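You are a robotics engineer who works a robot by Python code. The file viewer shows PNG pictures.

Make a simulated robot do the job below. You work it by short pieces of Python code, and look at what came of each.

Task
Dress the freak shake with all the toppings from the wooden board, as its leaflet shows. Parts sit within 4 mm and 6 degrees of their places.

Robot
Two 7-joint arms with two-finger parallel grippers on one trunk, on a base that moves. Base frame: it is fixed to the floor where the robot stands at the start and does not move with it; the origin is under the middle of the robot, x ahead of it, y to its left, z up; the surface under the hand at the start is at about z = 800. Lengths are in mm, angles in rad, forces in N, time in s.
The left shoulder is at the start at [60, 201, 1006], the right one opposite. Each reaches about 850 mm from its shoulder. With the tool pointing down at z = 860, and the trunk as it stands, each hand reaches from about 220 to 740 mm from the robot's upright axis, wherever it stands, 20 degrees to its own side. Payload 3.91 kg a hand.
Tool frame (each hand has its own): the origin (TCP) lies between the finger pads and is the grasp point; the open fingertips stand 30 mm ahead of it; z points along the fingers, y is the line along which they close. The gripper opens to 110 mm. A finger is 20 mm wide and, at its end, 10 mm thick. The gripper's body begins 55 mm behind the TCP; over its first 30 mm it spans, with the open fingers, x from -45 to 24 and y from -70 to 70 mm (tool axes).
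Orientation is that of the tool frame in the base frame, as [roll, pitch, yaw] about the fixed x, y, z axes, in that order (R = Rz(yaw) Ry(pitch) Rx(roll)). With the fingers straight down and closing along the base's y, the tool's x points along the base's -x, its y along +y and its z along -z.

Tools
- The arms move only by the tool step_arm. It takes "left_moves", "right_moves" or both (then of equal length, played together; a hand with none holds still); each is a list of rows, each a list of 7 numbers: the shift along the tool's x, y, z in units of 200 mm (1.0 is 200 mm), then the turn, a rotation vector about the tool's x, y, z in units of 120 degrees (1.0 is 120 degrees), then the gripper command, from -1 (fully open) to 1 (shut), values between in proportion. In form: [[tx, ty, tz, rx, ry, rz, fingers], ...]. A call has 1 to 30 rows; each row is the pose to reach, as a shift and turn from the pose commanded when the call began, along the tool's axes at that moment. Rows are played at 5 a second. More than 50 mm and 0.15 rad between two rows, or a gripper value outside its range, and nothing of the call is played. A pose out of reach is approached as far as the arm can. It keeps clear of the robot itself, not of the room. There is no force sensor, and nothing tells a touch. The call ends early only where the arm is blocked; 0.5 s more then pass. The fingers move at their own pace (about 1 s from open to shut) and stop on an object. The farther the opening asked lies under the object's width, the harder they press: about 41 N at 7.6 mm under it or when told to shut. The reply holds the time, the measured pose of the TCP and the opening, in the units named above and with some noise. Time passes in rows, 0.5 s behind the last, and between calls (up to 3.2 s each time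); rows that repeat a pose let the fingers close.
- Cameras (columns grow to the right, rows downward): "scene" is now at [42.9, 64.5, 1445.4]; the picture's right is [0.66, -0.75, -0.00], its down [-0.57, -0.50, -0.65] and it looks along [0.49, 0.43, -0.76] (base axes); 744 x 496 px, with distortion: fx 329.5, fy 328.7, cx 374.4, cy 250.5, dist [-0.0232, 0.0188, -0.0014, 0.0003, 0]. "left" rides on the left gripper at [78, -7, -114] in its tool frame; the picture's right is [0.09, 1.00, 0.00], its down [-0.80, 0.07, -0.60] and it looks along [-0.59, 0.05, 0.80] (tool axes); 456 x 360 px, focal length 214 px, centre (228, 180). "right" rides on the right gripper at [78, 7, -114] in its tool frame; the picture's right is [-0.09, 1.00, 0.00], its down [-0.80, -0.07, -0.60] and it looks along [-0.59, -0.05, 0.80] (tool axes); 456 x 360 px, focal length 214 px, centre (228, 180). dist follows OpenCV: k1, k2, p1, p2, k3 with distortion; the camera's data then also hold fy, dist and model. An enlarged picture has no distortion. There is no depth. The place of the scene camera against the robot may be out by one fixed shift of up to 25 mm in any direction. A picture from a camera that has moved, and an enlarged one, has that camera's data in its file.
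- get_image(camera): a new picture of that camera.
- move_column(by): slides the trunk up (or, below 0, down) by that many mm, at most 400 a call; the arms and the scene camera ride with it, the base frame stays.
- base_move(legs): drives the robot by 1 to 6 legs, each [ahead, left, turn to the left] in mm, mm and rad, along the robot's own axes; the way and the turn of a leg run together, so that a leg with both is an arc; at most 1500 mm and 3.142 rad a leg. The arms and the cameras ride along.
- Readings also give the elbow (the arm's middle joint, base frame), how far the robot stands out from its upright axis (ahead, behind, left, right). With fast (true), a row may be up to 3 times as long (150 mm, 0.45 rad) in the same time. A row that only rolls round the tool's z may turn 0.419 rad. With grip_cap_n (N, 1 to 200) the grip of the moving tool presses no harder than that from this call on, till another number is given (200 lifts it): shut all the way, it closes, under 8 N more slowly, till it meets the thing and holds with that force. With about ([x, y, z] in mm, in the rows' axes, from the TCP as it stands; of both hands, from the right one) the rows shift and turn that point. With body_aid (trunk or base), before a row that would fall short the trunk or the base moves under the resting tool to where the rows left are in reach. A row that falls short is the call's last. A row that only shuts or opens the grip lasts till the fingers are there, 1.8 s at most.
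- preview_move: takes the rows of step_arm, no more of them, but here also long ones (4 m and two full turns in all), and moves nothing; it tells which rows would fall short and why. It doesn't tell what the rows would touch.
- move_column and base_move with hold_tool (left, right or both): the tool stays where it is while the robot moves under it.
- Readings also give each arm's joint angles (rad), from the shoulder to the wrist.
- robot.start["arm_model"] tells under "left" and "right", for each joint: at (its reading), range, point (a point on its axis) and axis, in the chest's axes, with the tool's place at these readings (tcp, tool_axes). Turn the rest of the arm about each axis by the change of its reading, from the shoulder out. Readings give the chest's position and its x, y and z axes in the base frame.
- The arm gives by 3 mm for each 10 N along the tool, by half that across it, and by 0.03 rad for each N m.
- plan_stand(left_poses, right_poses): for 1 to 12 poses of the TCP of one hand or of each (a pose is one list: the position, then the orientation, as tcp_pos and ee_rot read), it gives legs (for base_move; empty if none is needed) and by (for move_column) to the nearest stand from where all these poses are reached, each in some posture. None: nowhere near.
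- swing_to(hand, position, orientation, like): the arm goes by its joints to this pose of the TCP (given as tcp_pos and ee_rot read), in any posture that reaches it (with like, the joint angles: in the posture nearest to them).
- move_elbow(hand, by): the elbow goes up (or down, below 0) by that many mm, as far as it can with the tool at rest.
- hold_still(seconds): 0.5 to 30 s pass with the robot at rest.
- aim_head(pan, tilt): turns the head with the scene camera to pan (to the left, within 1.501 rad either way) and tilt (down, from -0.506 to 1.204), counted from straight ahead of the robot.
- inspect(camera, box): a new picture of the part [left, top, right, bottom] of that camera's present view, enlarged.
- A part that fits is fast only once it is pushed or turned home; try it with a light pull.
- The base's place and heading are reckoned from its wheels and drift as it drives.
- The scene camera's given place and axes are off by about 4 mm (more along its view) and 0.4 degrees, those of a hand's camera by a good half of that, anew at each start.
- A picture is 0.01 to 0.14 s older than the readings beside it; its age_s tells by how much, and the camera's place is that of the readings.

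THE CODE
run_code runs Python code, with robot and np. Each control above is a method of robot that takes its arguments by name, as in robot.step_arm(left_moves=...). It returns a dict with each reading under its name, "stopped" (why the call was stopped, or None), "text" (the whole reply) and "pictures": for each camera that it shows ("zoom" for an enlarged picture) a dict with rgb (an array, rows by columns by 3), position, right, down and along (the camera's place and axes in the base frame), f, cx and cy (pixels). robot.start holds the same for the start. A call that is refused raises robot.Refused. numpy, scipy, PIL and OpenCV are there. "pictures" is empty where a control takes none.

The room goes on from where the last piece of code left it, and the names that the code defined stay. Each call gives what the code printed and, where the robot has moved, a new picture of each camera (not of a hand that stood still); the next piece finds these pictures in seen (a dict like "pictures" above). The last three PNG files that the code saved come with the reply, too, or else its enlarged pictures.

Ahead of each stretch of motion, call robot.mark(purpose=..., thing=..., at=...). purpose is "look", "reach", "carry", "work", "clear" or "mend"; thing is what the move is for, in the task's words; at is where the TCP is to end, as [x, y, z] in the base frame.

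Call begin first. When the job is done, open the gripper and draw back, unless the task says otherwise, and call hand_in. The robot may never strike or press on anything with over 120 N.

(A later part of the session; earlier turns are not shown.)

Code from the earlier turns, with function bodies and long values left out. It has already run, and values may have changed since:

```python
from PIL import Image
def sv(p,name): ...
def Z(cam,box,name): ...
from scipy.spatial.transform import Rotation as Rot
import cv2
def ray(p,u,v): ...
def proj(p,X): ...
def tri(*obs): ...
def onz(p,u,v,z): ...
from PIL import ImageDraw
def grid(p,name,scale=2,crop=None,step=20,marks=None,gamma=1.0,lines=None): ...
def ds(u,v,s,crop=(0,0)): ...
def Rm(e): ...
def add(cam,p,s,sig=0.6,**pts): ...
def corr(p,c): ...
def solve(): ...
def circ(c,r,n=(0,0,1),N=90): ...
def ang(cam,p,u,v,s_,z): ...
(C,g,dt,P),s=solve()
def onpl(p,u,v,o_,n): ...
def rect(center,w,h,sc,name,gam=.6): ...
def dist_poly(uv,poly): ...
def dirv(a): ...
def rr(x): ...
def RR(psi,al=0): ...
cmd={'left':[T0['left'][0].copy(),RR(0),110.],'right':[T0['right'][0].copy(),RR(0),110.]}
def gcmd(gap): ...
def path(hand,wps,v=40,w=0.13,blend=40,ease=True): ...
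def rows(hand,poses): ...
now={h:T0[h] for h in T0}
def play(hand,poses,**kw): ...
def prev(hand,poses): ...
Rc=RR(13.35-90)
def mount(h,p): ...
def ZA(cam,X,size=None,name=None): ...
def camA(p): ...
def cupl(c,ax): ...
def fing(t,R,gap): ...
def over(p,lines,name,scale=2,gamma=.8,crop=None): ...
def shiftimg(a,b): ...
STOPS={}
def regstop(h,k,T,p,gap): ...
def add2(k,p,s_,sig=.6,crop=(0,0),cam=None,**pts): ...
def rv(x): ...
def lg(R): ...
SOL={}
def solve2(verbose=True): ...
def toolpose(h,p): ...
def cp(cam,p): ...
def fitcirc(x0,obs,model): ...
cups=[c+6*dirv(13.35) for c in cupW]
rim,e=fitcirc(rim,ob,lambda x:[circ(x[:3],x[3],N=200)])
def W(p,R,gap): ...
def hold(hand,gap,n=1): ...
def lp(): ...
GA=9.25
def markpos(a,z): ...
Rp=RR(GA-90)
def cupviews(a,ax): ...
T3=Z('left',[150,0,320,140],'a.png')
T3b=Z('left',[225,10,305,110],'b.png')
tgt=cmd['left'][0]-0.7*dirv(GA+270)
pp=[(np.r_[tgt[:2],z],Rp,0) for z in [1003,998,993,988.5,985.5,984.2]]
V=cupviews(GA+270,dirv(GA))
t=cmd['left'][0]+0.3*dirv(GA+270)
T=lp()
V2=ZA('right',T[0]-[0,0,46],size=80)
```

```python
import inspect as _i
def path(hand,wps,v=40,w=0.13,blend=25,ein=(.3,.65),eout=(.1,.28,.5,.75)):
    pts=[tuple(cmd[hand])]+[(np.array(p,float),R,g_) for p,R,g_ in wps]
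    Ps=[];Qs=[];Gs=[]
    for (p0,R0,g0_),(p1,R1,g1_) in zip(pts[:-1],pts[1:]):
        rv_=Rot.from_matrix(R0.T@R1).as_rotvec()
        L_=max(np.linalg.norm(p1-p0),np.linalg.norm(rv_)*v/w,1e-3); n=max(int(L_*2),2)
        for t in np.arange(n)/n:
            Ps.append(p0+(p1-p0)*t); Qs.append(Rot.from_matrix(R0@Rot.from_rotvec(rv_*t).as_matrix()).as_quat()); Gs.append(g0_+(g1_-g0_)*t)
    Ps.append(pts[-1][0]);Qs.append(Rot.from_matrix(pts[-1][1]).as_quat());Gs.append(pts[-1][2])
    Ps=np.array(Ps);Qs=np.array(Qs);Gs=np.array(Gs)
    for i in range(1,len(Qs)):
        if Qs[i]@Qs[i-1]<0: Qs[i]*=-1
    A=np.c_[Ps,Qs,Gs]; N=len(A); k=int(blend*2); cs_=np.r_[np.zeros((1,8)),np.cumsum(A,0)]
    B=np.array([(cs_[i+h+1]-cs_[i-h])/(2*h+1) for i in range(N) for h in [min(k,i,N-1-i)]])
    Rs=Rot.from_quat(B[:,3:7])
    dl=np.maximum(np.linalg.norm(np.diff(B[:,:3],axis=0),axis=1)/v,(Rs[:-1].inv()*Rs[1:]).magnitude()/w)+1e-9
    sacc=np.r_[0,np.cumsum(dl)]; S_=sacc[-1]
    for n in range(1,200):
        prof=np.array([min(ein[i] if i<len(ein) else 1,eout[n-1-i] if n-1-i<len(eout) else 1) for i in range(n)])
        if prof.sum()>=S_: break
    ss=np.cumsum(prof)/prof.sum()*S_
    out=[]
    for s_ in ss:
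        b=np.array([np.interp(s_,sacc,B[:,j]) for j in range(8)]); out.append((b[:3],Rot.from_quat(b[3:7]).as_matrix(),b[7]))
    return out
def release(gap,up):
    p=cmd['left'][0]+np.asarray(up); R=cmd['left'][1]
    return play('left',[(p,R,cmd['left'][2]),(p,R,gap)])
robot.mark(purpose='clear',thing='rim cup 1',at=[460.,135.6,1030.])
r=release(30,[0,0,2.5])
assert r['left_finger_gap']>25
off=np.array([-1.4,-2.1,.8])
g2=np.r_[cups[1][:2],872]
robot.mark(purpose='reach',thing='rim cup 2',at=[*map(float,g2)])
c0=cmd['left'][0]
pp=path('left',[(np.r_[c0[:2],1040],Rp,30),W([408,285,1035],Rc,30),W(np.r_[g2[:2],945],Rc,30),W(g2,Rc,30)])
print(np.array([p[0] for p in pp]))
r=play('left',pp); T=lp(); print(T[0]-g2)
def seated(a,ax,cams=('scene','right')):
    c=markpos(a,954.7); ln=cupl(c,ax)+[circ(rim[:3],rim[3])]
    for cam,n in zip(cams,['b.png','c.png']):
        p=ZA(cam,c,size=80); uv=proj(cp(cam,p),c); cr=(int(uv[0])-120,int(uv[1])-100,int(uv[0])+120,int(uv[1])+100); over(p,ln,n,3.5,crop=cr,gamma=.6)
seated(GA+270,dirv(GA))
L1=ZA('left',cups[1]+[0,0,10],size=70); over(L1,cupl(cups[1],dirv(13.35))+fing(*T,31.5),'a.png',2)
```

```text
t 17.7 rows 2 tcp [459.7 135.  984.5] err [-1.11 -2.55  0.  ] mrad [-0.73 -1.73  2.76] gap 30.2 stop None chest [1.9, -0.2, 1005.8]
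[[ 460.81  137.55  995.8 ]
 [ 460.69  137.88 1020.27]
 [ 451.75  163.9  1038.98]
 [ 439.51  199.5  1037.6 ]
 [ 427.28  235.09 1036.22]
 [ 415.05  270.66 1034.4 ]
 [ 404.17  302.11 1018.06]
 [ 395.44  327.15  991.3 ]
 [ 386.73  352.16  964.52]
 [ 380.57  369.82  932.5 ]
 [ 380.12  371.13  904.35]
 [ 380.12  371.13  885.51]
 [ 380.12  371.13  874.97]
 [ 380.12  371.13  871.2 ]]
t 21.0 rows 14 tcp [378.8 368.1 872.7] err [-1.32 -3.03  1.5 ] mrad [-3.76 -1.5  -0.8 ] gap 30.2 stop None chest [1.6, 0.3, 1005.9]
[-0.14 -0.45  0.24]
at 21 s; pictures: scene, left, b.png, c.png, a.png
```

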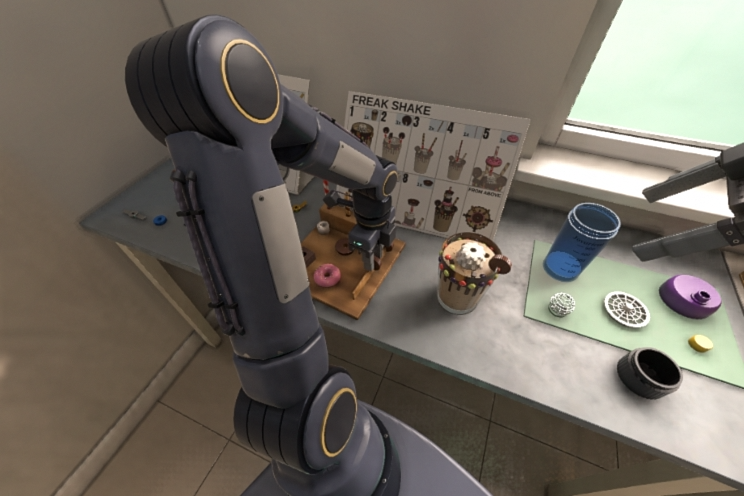

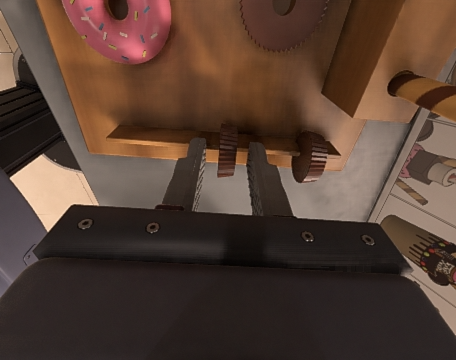

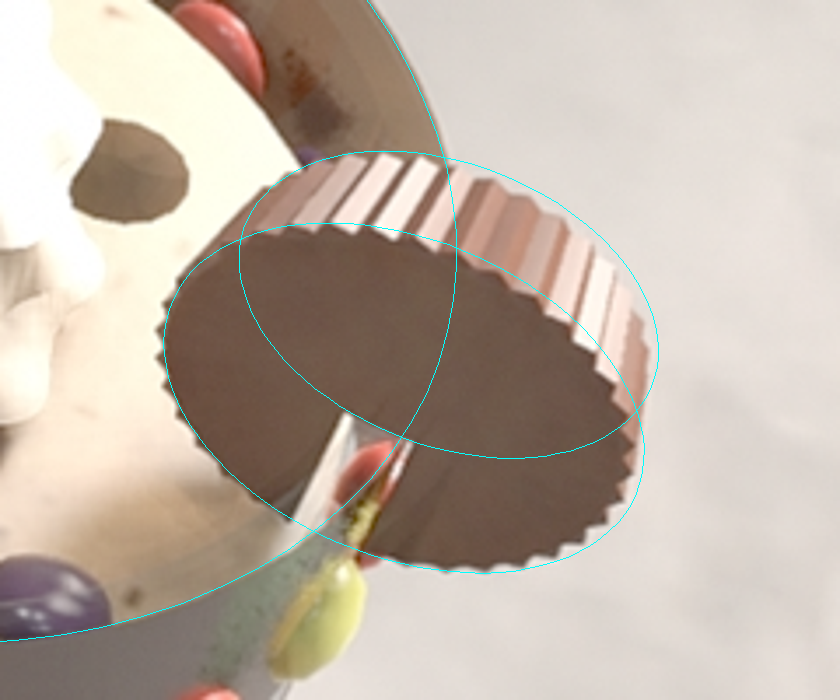

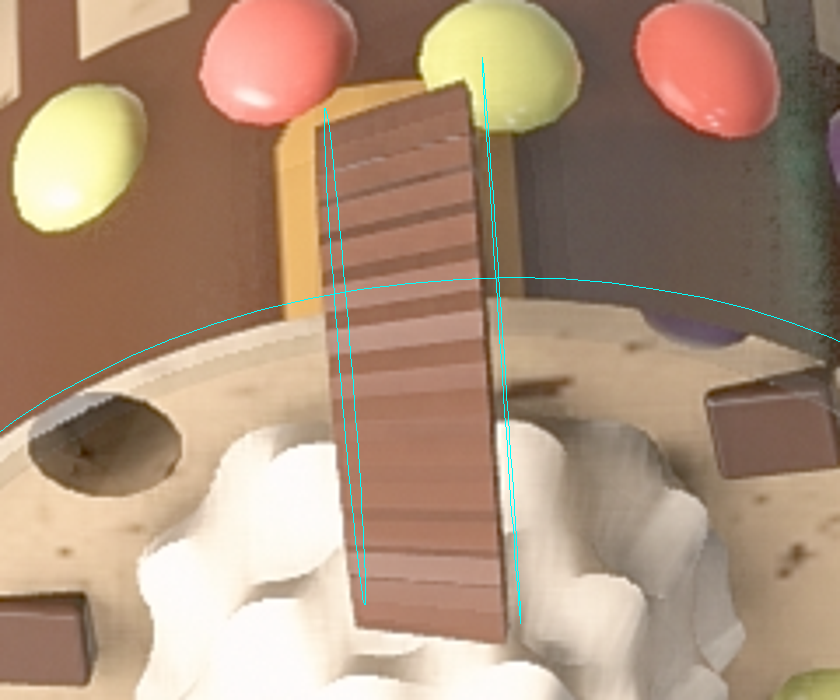

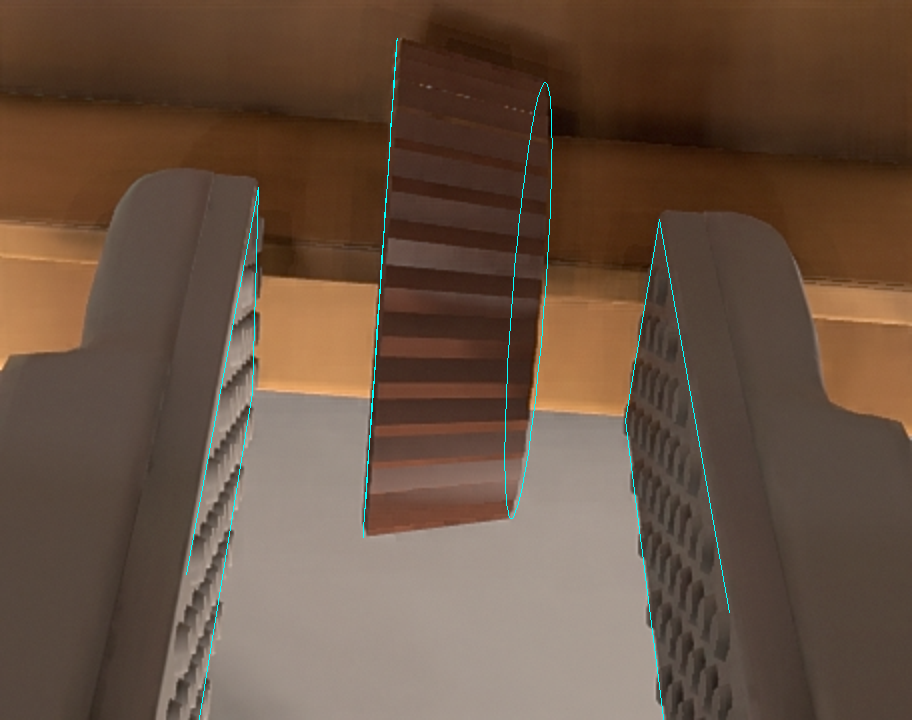

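```python
r=play('left',hold('left',0),grip_cap_n=15)
assert 9<r['left_finger_gap']<13
m=markpos(GA+90,1008)
robot.mark(purpose='carry',thing='rim cup 2',at=[*map(float,m[:2]),985.])
off=np.array([-1.,-1.9,.6])
c0=cmd['left'][0]
pp=path('left',[(np.r_[c0[:2],940],Rc,0),W([412,305,1030],Rp,0),W(np.r_[m[:2],1035],Rp,0),W(m,Rp,0)],v=38,blend=22)
r=play('left',pp)
V=cupviews(GA+90,dirv(GA))
```

```text
t 22.8 rows 1 tcp [379.8 367.3 872.4] err [-0.32 -3.83  1.2 ] mrad [-1.81 -1.04 -0.8 ] gap 11.4 stop None chest [1.6, 0.3, 1005.9]
t 25.5 rows 11 tcp [ 444.3  241.7 1007.5] err [ 0.5  -1.27  0.1 ] mrad [-0.89 -0.75 -0.24] gap 11.3 stop None chest [1.7, 0.0, 1005.9]
cup centre [443.49 240.57 976.24] radial 52.795207751640795 tang -0.5993812246329381
at 25 s; pictures: scene, left, a.png, b.png, c.png
```

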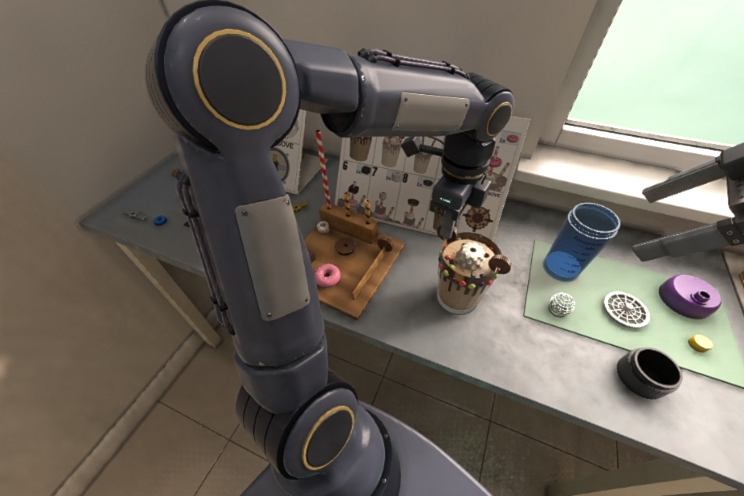

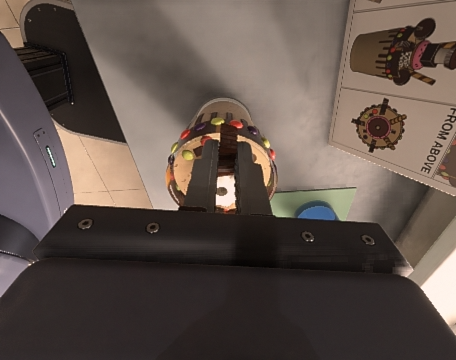

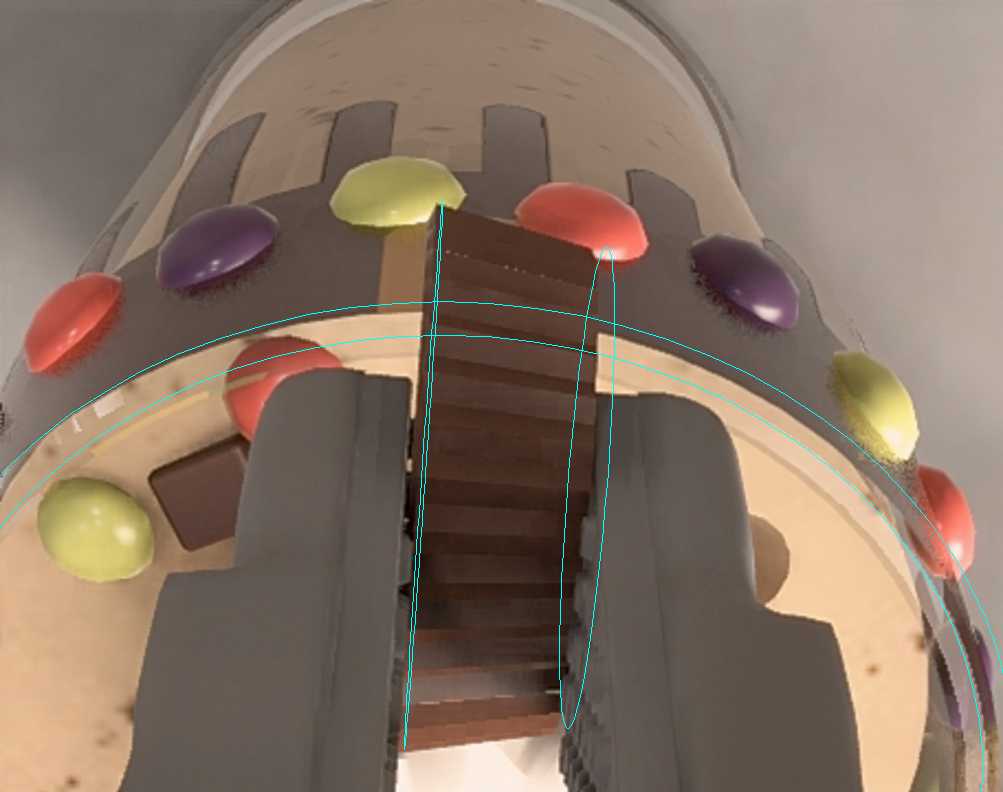

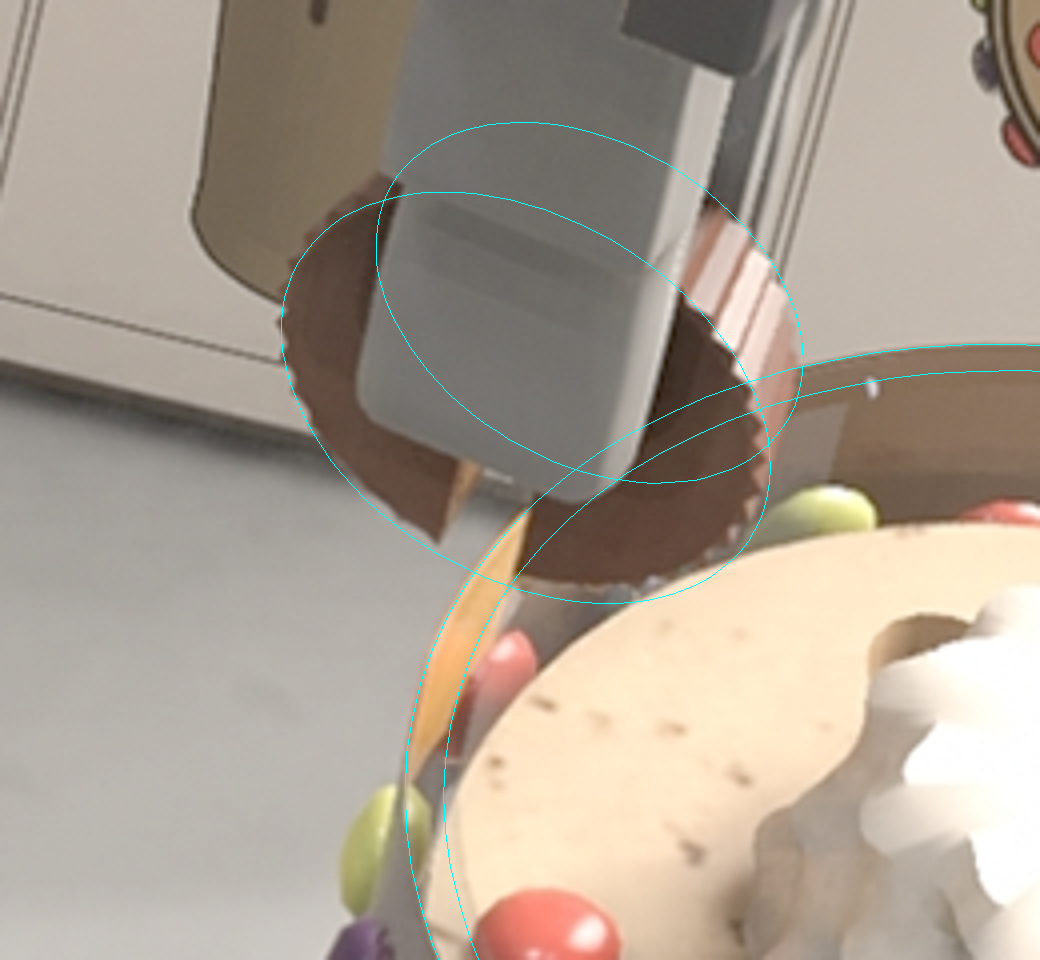

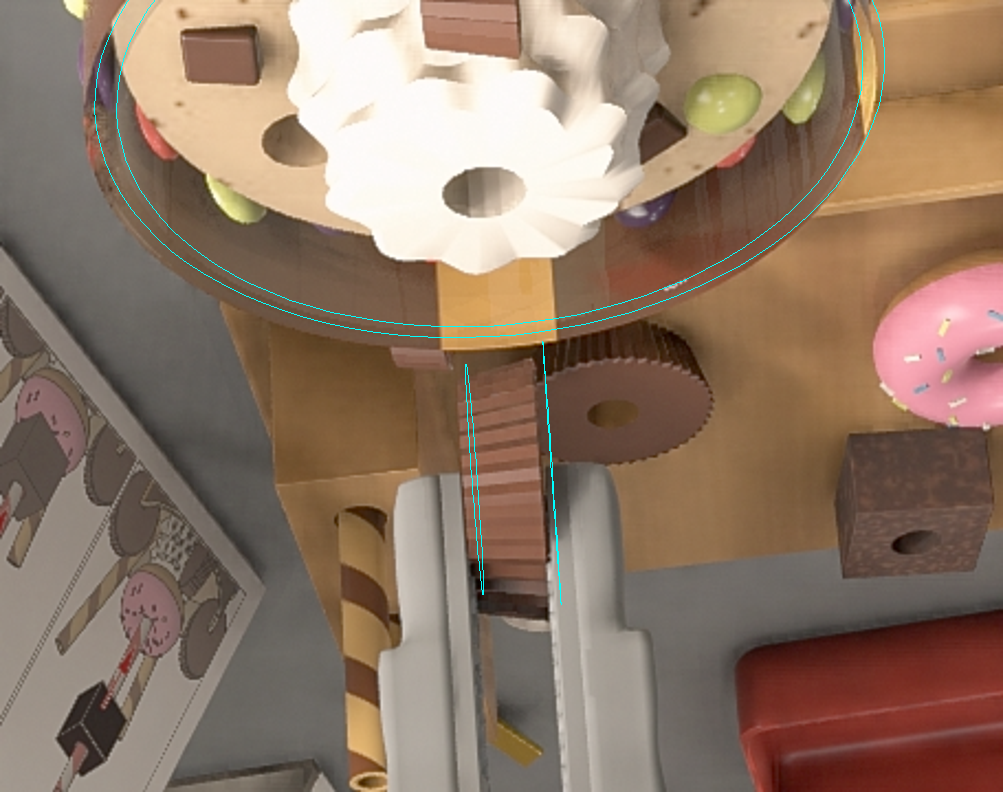

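```python
def slotpos(p,pts,s_,crop,a,face,ax):
    q=cp(p['cam'],p)
    X=np.array([onpl(q,*ds(u,v,s_,crop),face,ax) for u,v in pts])
    print('radial',(X-np.r_[rim[:2],0])@dirv(a),'z',X[:,2]); return X
face=markpos(GA+90,970)+(0.6-5.8)*dirv(GA)
slotpos(V['scene'],[(441,542),(517,578)],4,V['crop'][:2],GA+90,face,dirv(GA))
```

```text
radial [56.56 50.02] z [957.78 957.43]
at 25 s; pictures: none, as the robot has not moved
```

```python
t=cmd['left'][0]+0.4*dirv(GA+180)
r=play('left',[(np.r_[t[:2],z],Rp,0) for z in [1004,998.5,993,988.5,985.5,983.7,982.6]])
V=cupviews(GA+90,dirv(GA))
```

```text
t 27.0 rows 7 tcp [442.2 241.  986.2] err [-1.21 -1.91  3.6 ] mrad [-2.71 -2.05 -0.24] gap 11.3 stop None chest [1.6, -0.3, 1006.0]
cup centre [441.85 240.88 954.41] radial 53.363586500497064 tang 0.9695331910395194
at 27 s; pictures: scene, left, a.png, b.png, c.png
```

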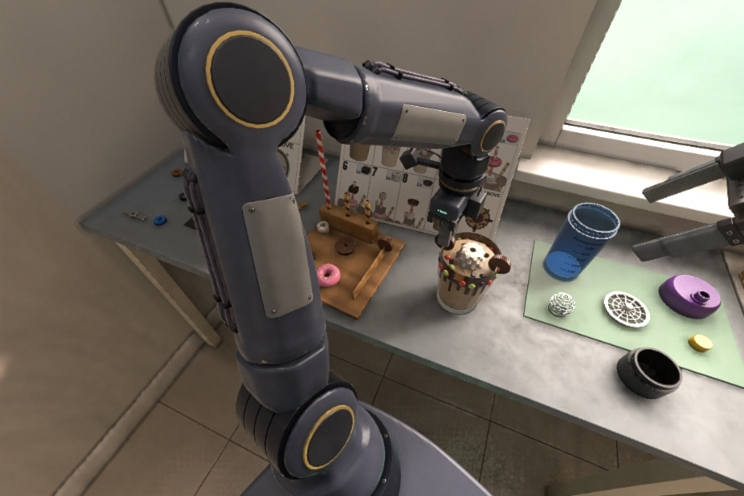

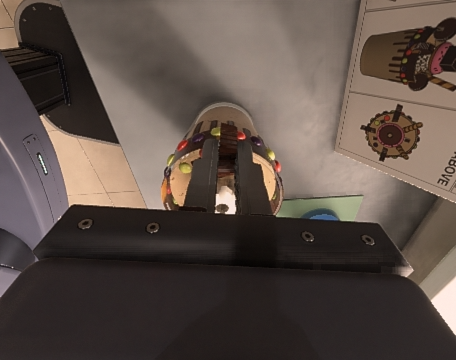

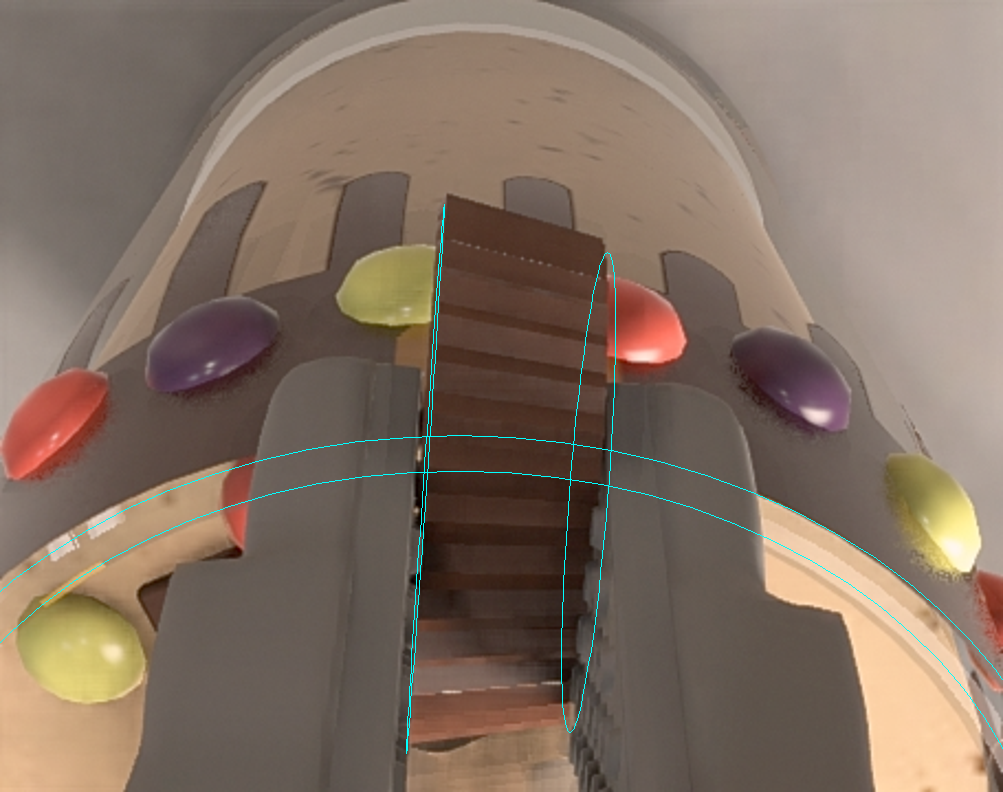

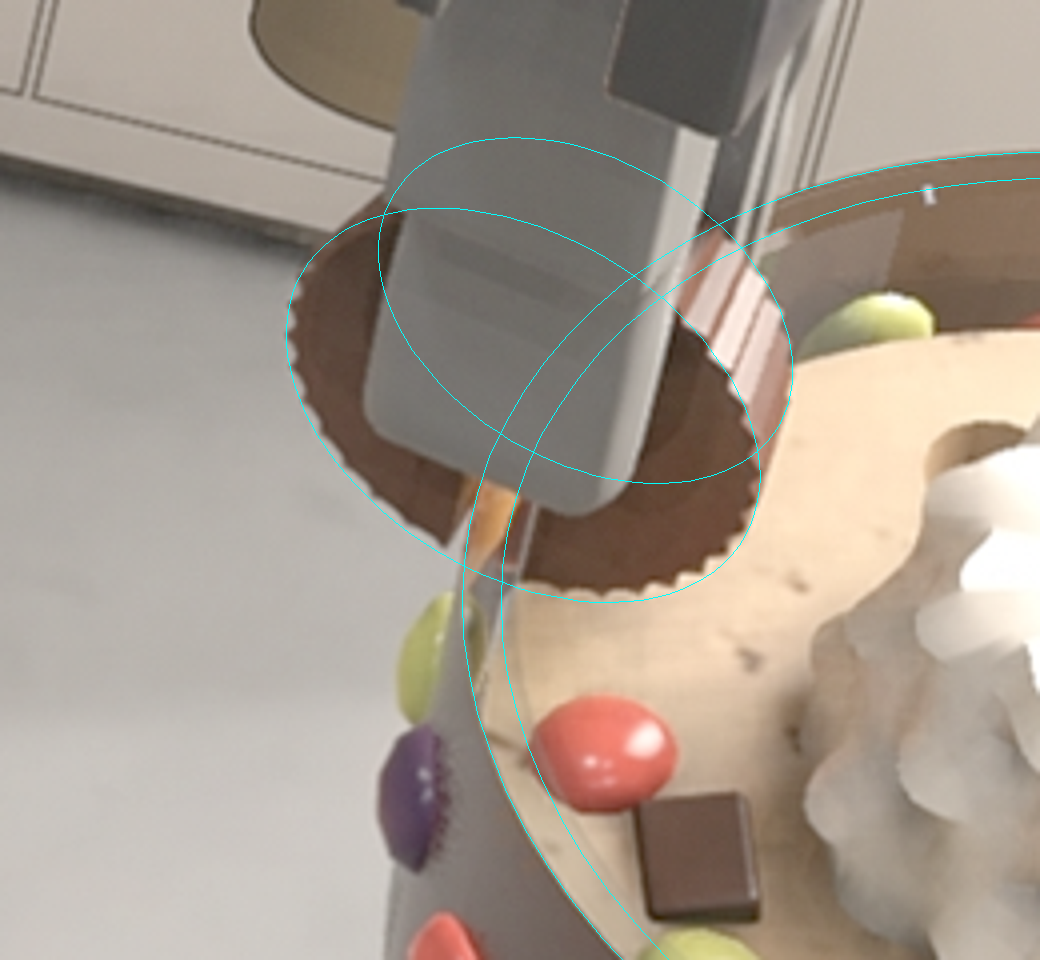

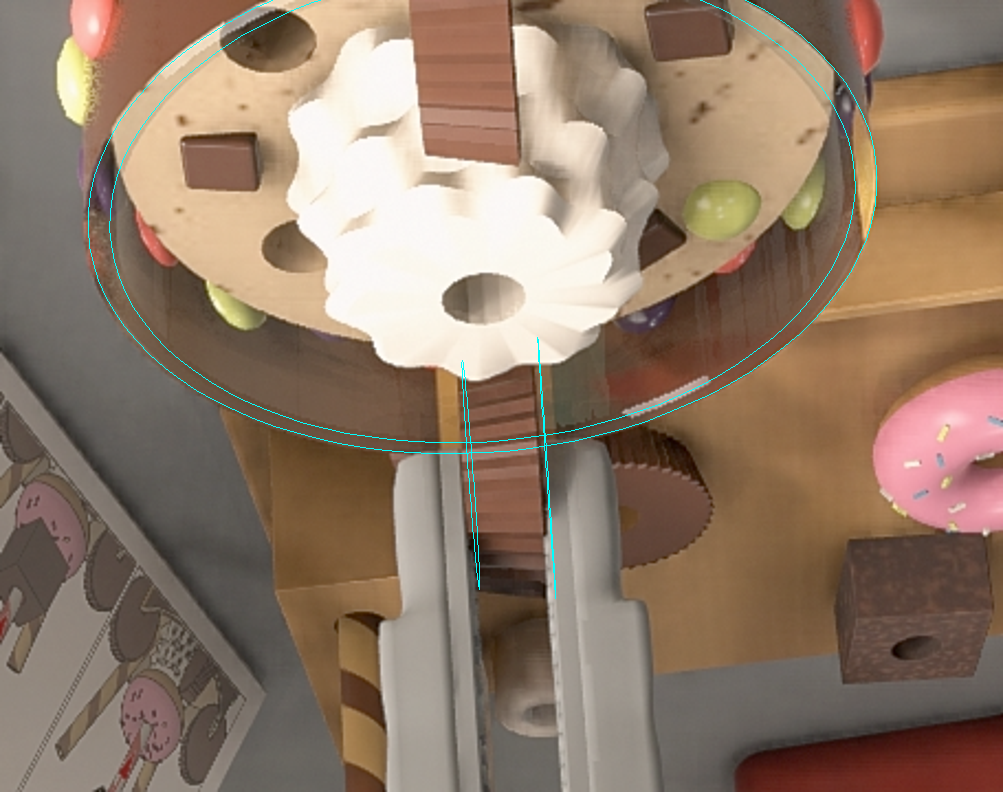

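```python
robot.mark(purpose='clear',thing='rim cup 2',at=[442.5,241.,1025.])
r=release(30,[0,0,2.5])
assert r['left_finger_gap']>25
off=np.array([-1.3,-2.4,.9])
g3=np.r_[cups[2][:2],872]
robot.mark(purpose='reach',thing='rim cup 3',at=[*map(float,g3)])
c0=cmd['left'][0]
pp=path('left',[(np.r_[c0[:2],1032],Rp,30),W([441,310,1025],Rc,30),W(np.r_[g3[:2],950],Rc,30),W(g3,Rc,30)],blend=22)
r=play('left',pp); T=lp(); print(T[0]-g3)
seated(GA+90,dirv(GA))
L1=ZA('left',cups[2]+[0,0,10],size=70); over(L1,cupl(cups[2],dirv(13.35))+fing(*T,31.5),'a.png',2)
```

```text
t 27.9 rows 2 tcp [441.7 239.9 985.7] err [-1.71 -3.01  0.6 ] mrad [-2.71 -2.05 -0.24] gap 30.1 stop None chest [1.7, 0.0, 1005.9]
t 30.6 rows 11 tcp [439.8 383.9 871.3] err [-0.99 -2.05  0.2 ] mrad [ 2.84  5.39 -2.79] gap 30.1 stop None chest [1.9, 0.3, 1005.9]
[-0.2   0.11 -0.75]
at 31 s; pictures: scene, left, b.png, c.png, a.png
```

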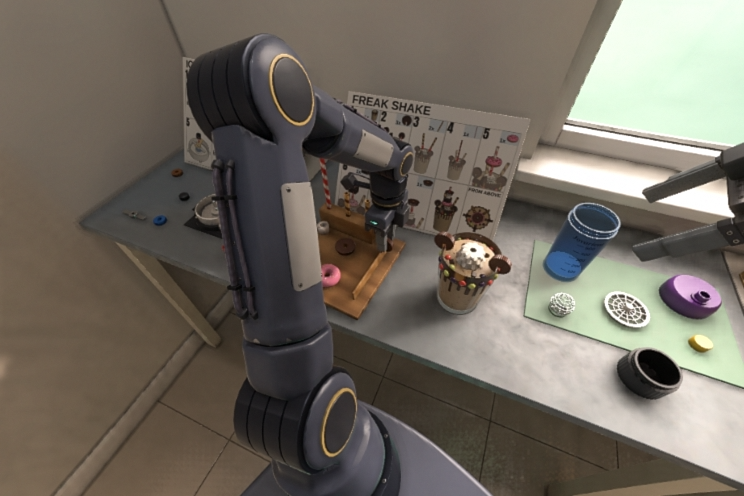

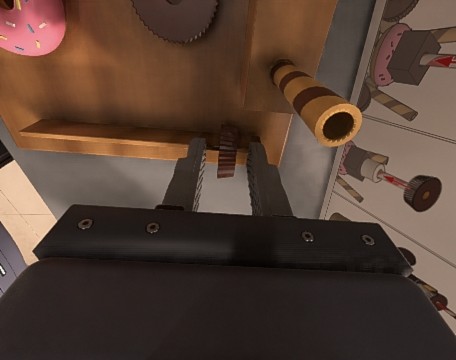

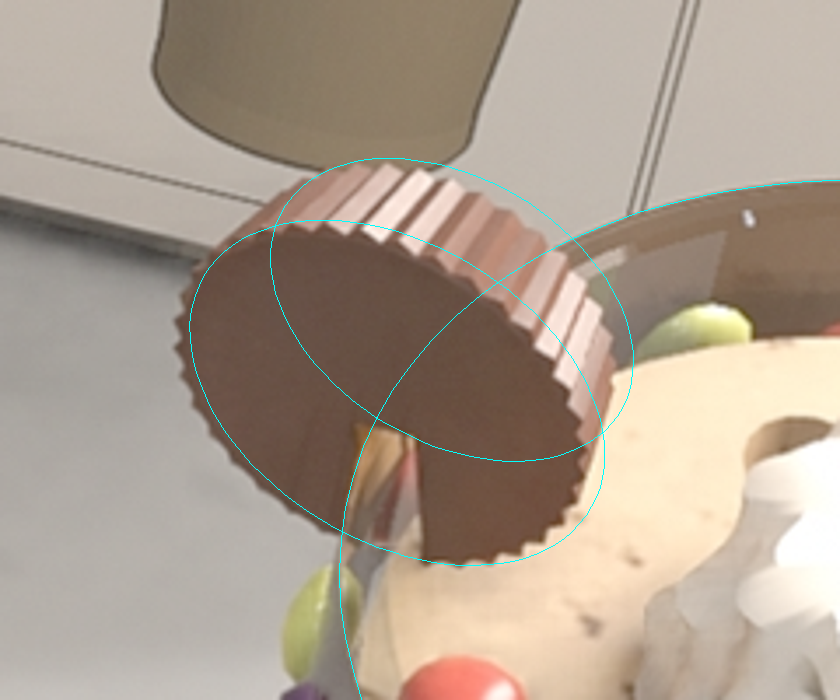

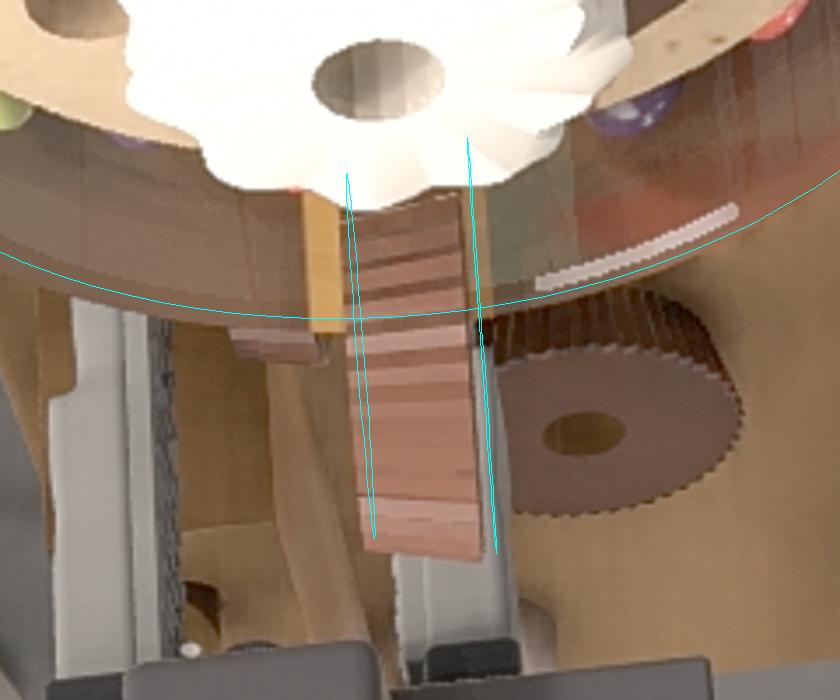

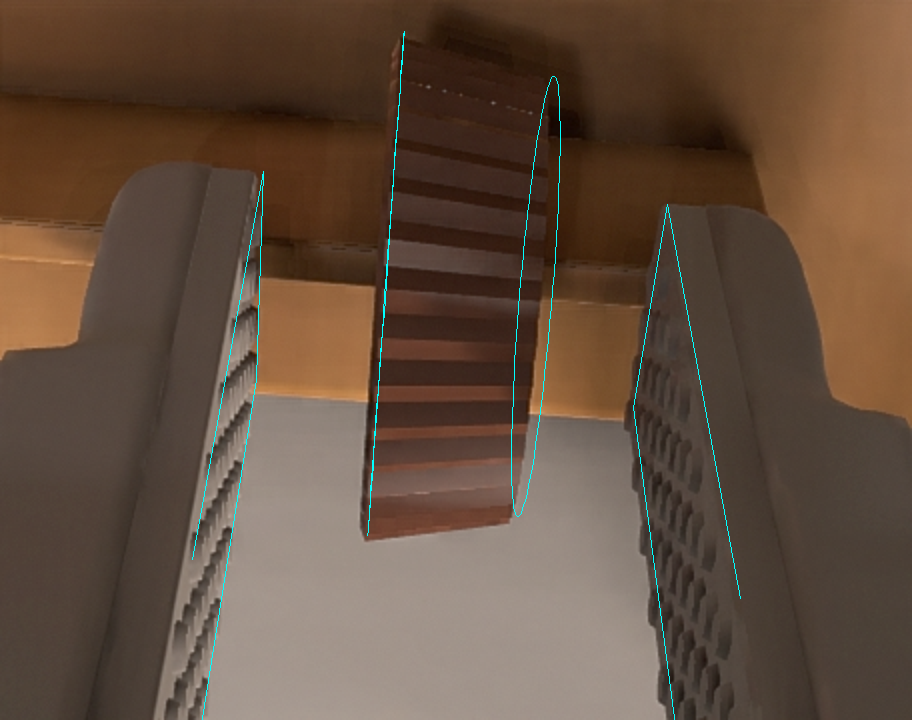

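```python
def faceview(cam,a,ax,name,sc=22,gam=.55,tang=0):
    c=markpos(a,954.5); p=ZA(cam,c,size=60); q=cp(cam,p)
    f0=c-5.8*ax+tang*ax; e1=np.cross(ax,[0,0,1.]); e2=np.array([0,0,-1.])
    xs,ys=np.meshgrid((np.arange(50*sc)-25*sc)/sc,(np.arange(50*sc)-25*sc)/sc)
    uv=proj(q,f0+xs[...,None]*e1+ys[...,None]*e2).astype('float32')
    im=cv2.remap(np.asarray(p['rgb']).astype('uint8'),uv[...,0],uv[...,1],cv2.INTER_CUBIC)
    im=Image.fromarray((255*(im/255.)**gam).astype('uint8')); d=ImageDraw.Draw(im); c_=25*sc
    d.ellipse([c_-20*sc,c_-20*sc,c_+20*sc,c_+20*sc],outline=(0,255,255))
    d.line([(c_-3.25*sc,c_+20*sc),(c_-3.25*sc,c_+5*sc),(c_+3.25*sc,c_+5*sc),(c_+3.25*sc,c_+20*sc)],fill=(0,255,255))
    im.save(name)
faceview('scene',GA+90,dirv(GA),'a.png',sc=18); faceview('scene',GA+270,dirv(GA),'b.png',sc=18)
```

```text
at 31 s; pictures: a.png, b.png
```

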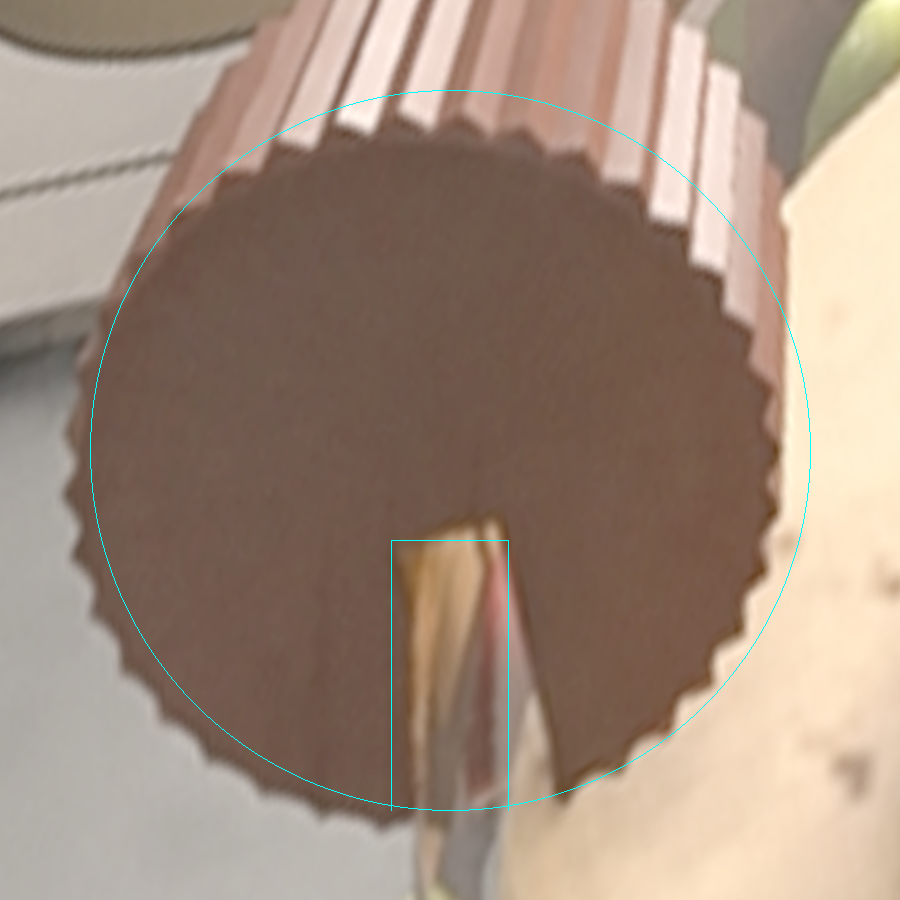

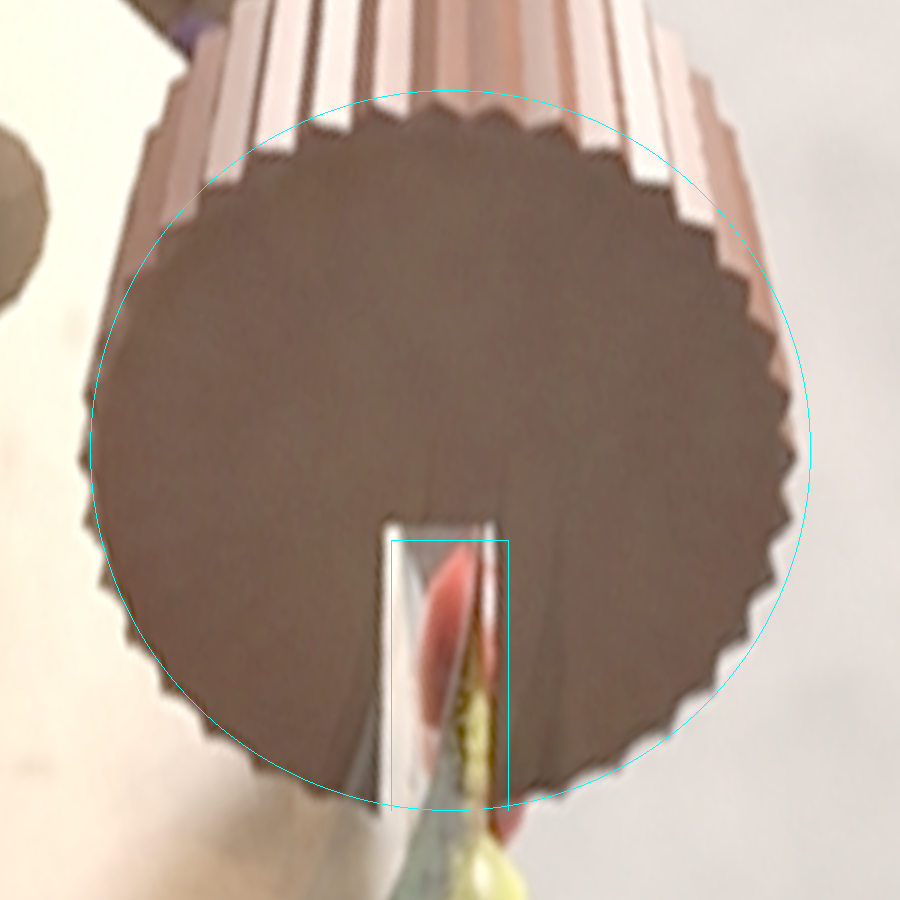

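```python
def facev(p,a,ax,name,sc=18,gam=.55,tang=0,z=954.5,rad=53.4):
    c=np.r_[rim[:2],z]+rad*dirv(a); q=cp(p['cam'],p)
    f0=c-5.8*ax+tang*ax; e1=np.cross(ax,[0,0,1.]); e2=np.array([0,0,-1.])
    xs,ys=np.meshgrid((np.arange(50*sc)-25*sc)/sc,(np.arange(50*sc)-25*sc)/sc)
    uv=proj(q,f0+xs[...,None]*e1+ys[...,None]*e2).astype('float32')
    im=cv2.remap(np.asarray(p['rgb']).astype('uint8'),uv[...,0],uv[...,1],cv2.INTER_CUBIC)
    im=Image.fromarray((255*(im/255.)**gam).astype('uint8')); d=ImageDraw.Draw(im); c_=25*sc
    d.ellipse([c_-20*sc,c_-20*sc,c_+20*sc,c_+20*sc],outline=(0,255,255))
    d.line([(c_-3.25*sc,c_+20*sc),(c_-3.25*sc,c_+4*sc),(c_+3.25*sc,c_+4*sc),(c_+3.25*sc,c_+20*sc)],fill=(0,255,255))
    im.save(name)
facev(V['scene'],GA+90,dirv(GA),'a.png')
# rim top seen from above (t=15 picture), unrolled on the rim plane
def topv(p,c,z,name,sc=8,size=130,gam=.6,circs=()):
    q=cp(p['cam'],p); xs,ys=np.meshgrid((np.arange(size*sc)-size*sc/2)/sc,(np.arange(size*sc)-size*sc/2)/sc)
    uv=proj(q,np.r_[c[:2],z]+xs[...,None]*np.array([0,-1,0])+ys[...,None]*np.array([-1,0,0])).astype('float32')
    im=cv2.remap(np.asarray(p['rgb']).astype('uint8'),uv[...,0],uv[...,1],cv2.INTER_CUBIC)
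    im=Image.fromarray((255*(im/255.)**gam).astype('uint8')); d=ImageDraw.Draw(im); c_=size*sc/2
    for r_ in circs: d.ellipse([c_-r_*sc,c_-r_*sc,c_+r_*sc,c_+r_*sc],outline=(0,255,255))
    im.save(name)
T3['T']=(STOPS[('left',3)]['t']+SOL[('left',3)][:3],rv(SOL[('left',3)][3:])@STOPS[('left',3)]['R'])
topv(T3,rim,rim[2],'b.png',sc=9,size=120,gam=.5,circs=(55,))
topv(ZA('scene',rim[:3],size=140),rim,rim[2],'c.png',sc=9,size=120,gam=.6,circs=(55,))
```

```text
at 31 s; pictures: a.png, b.png, c.png
```

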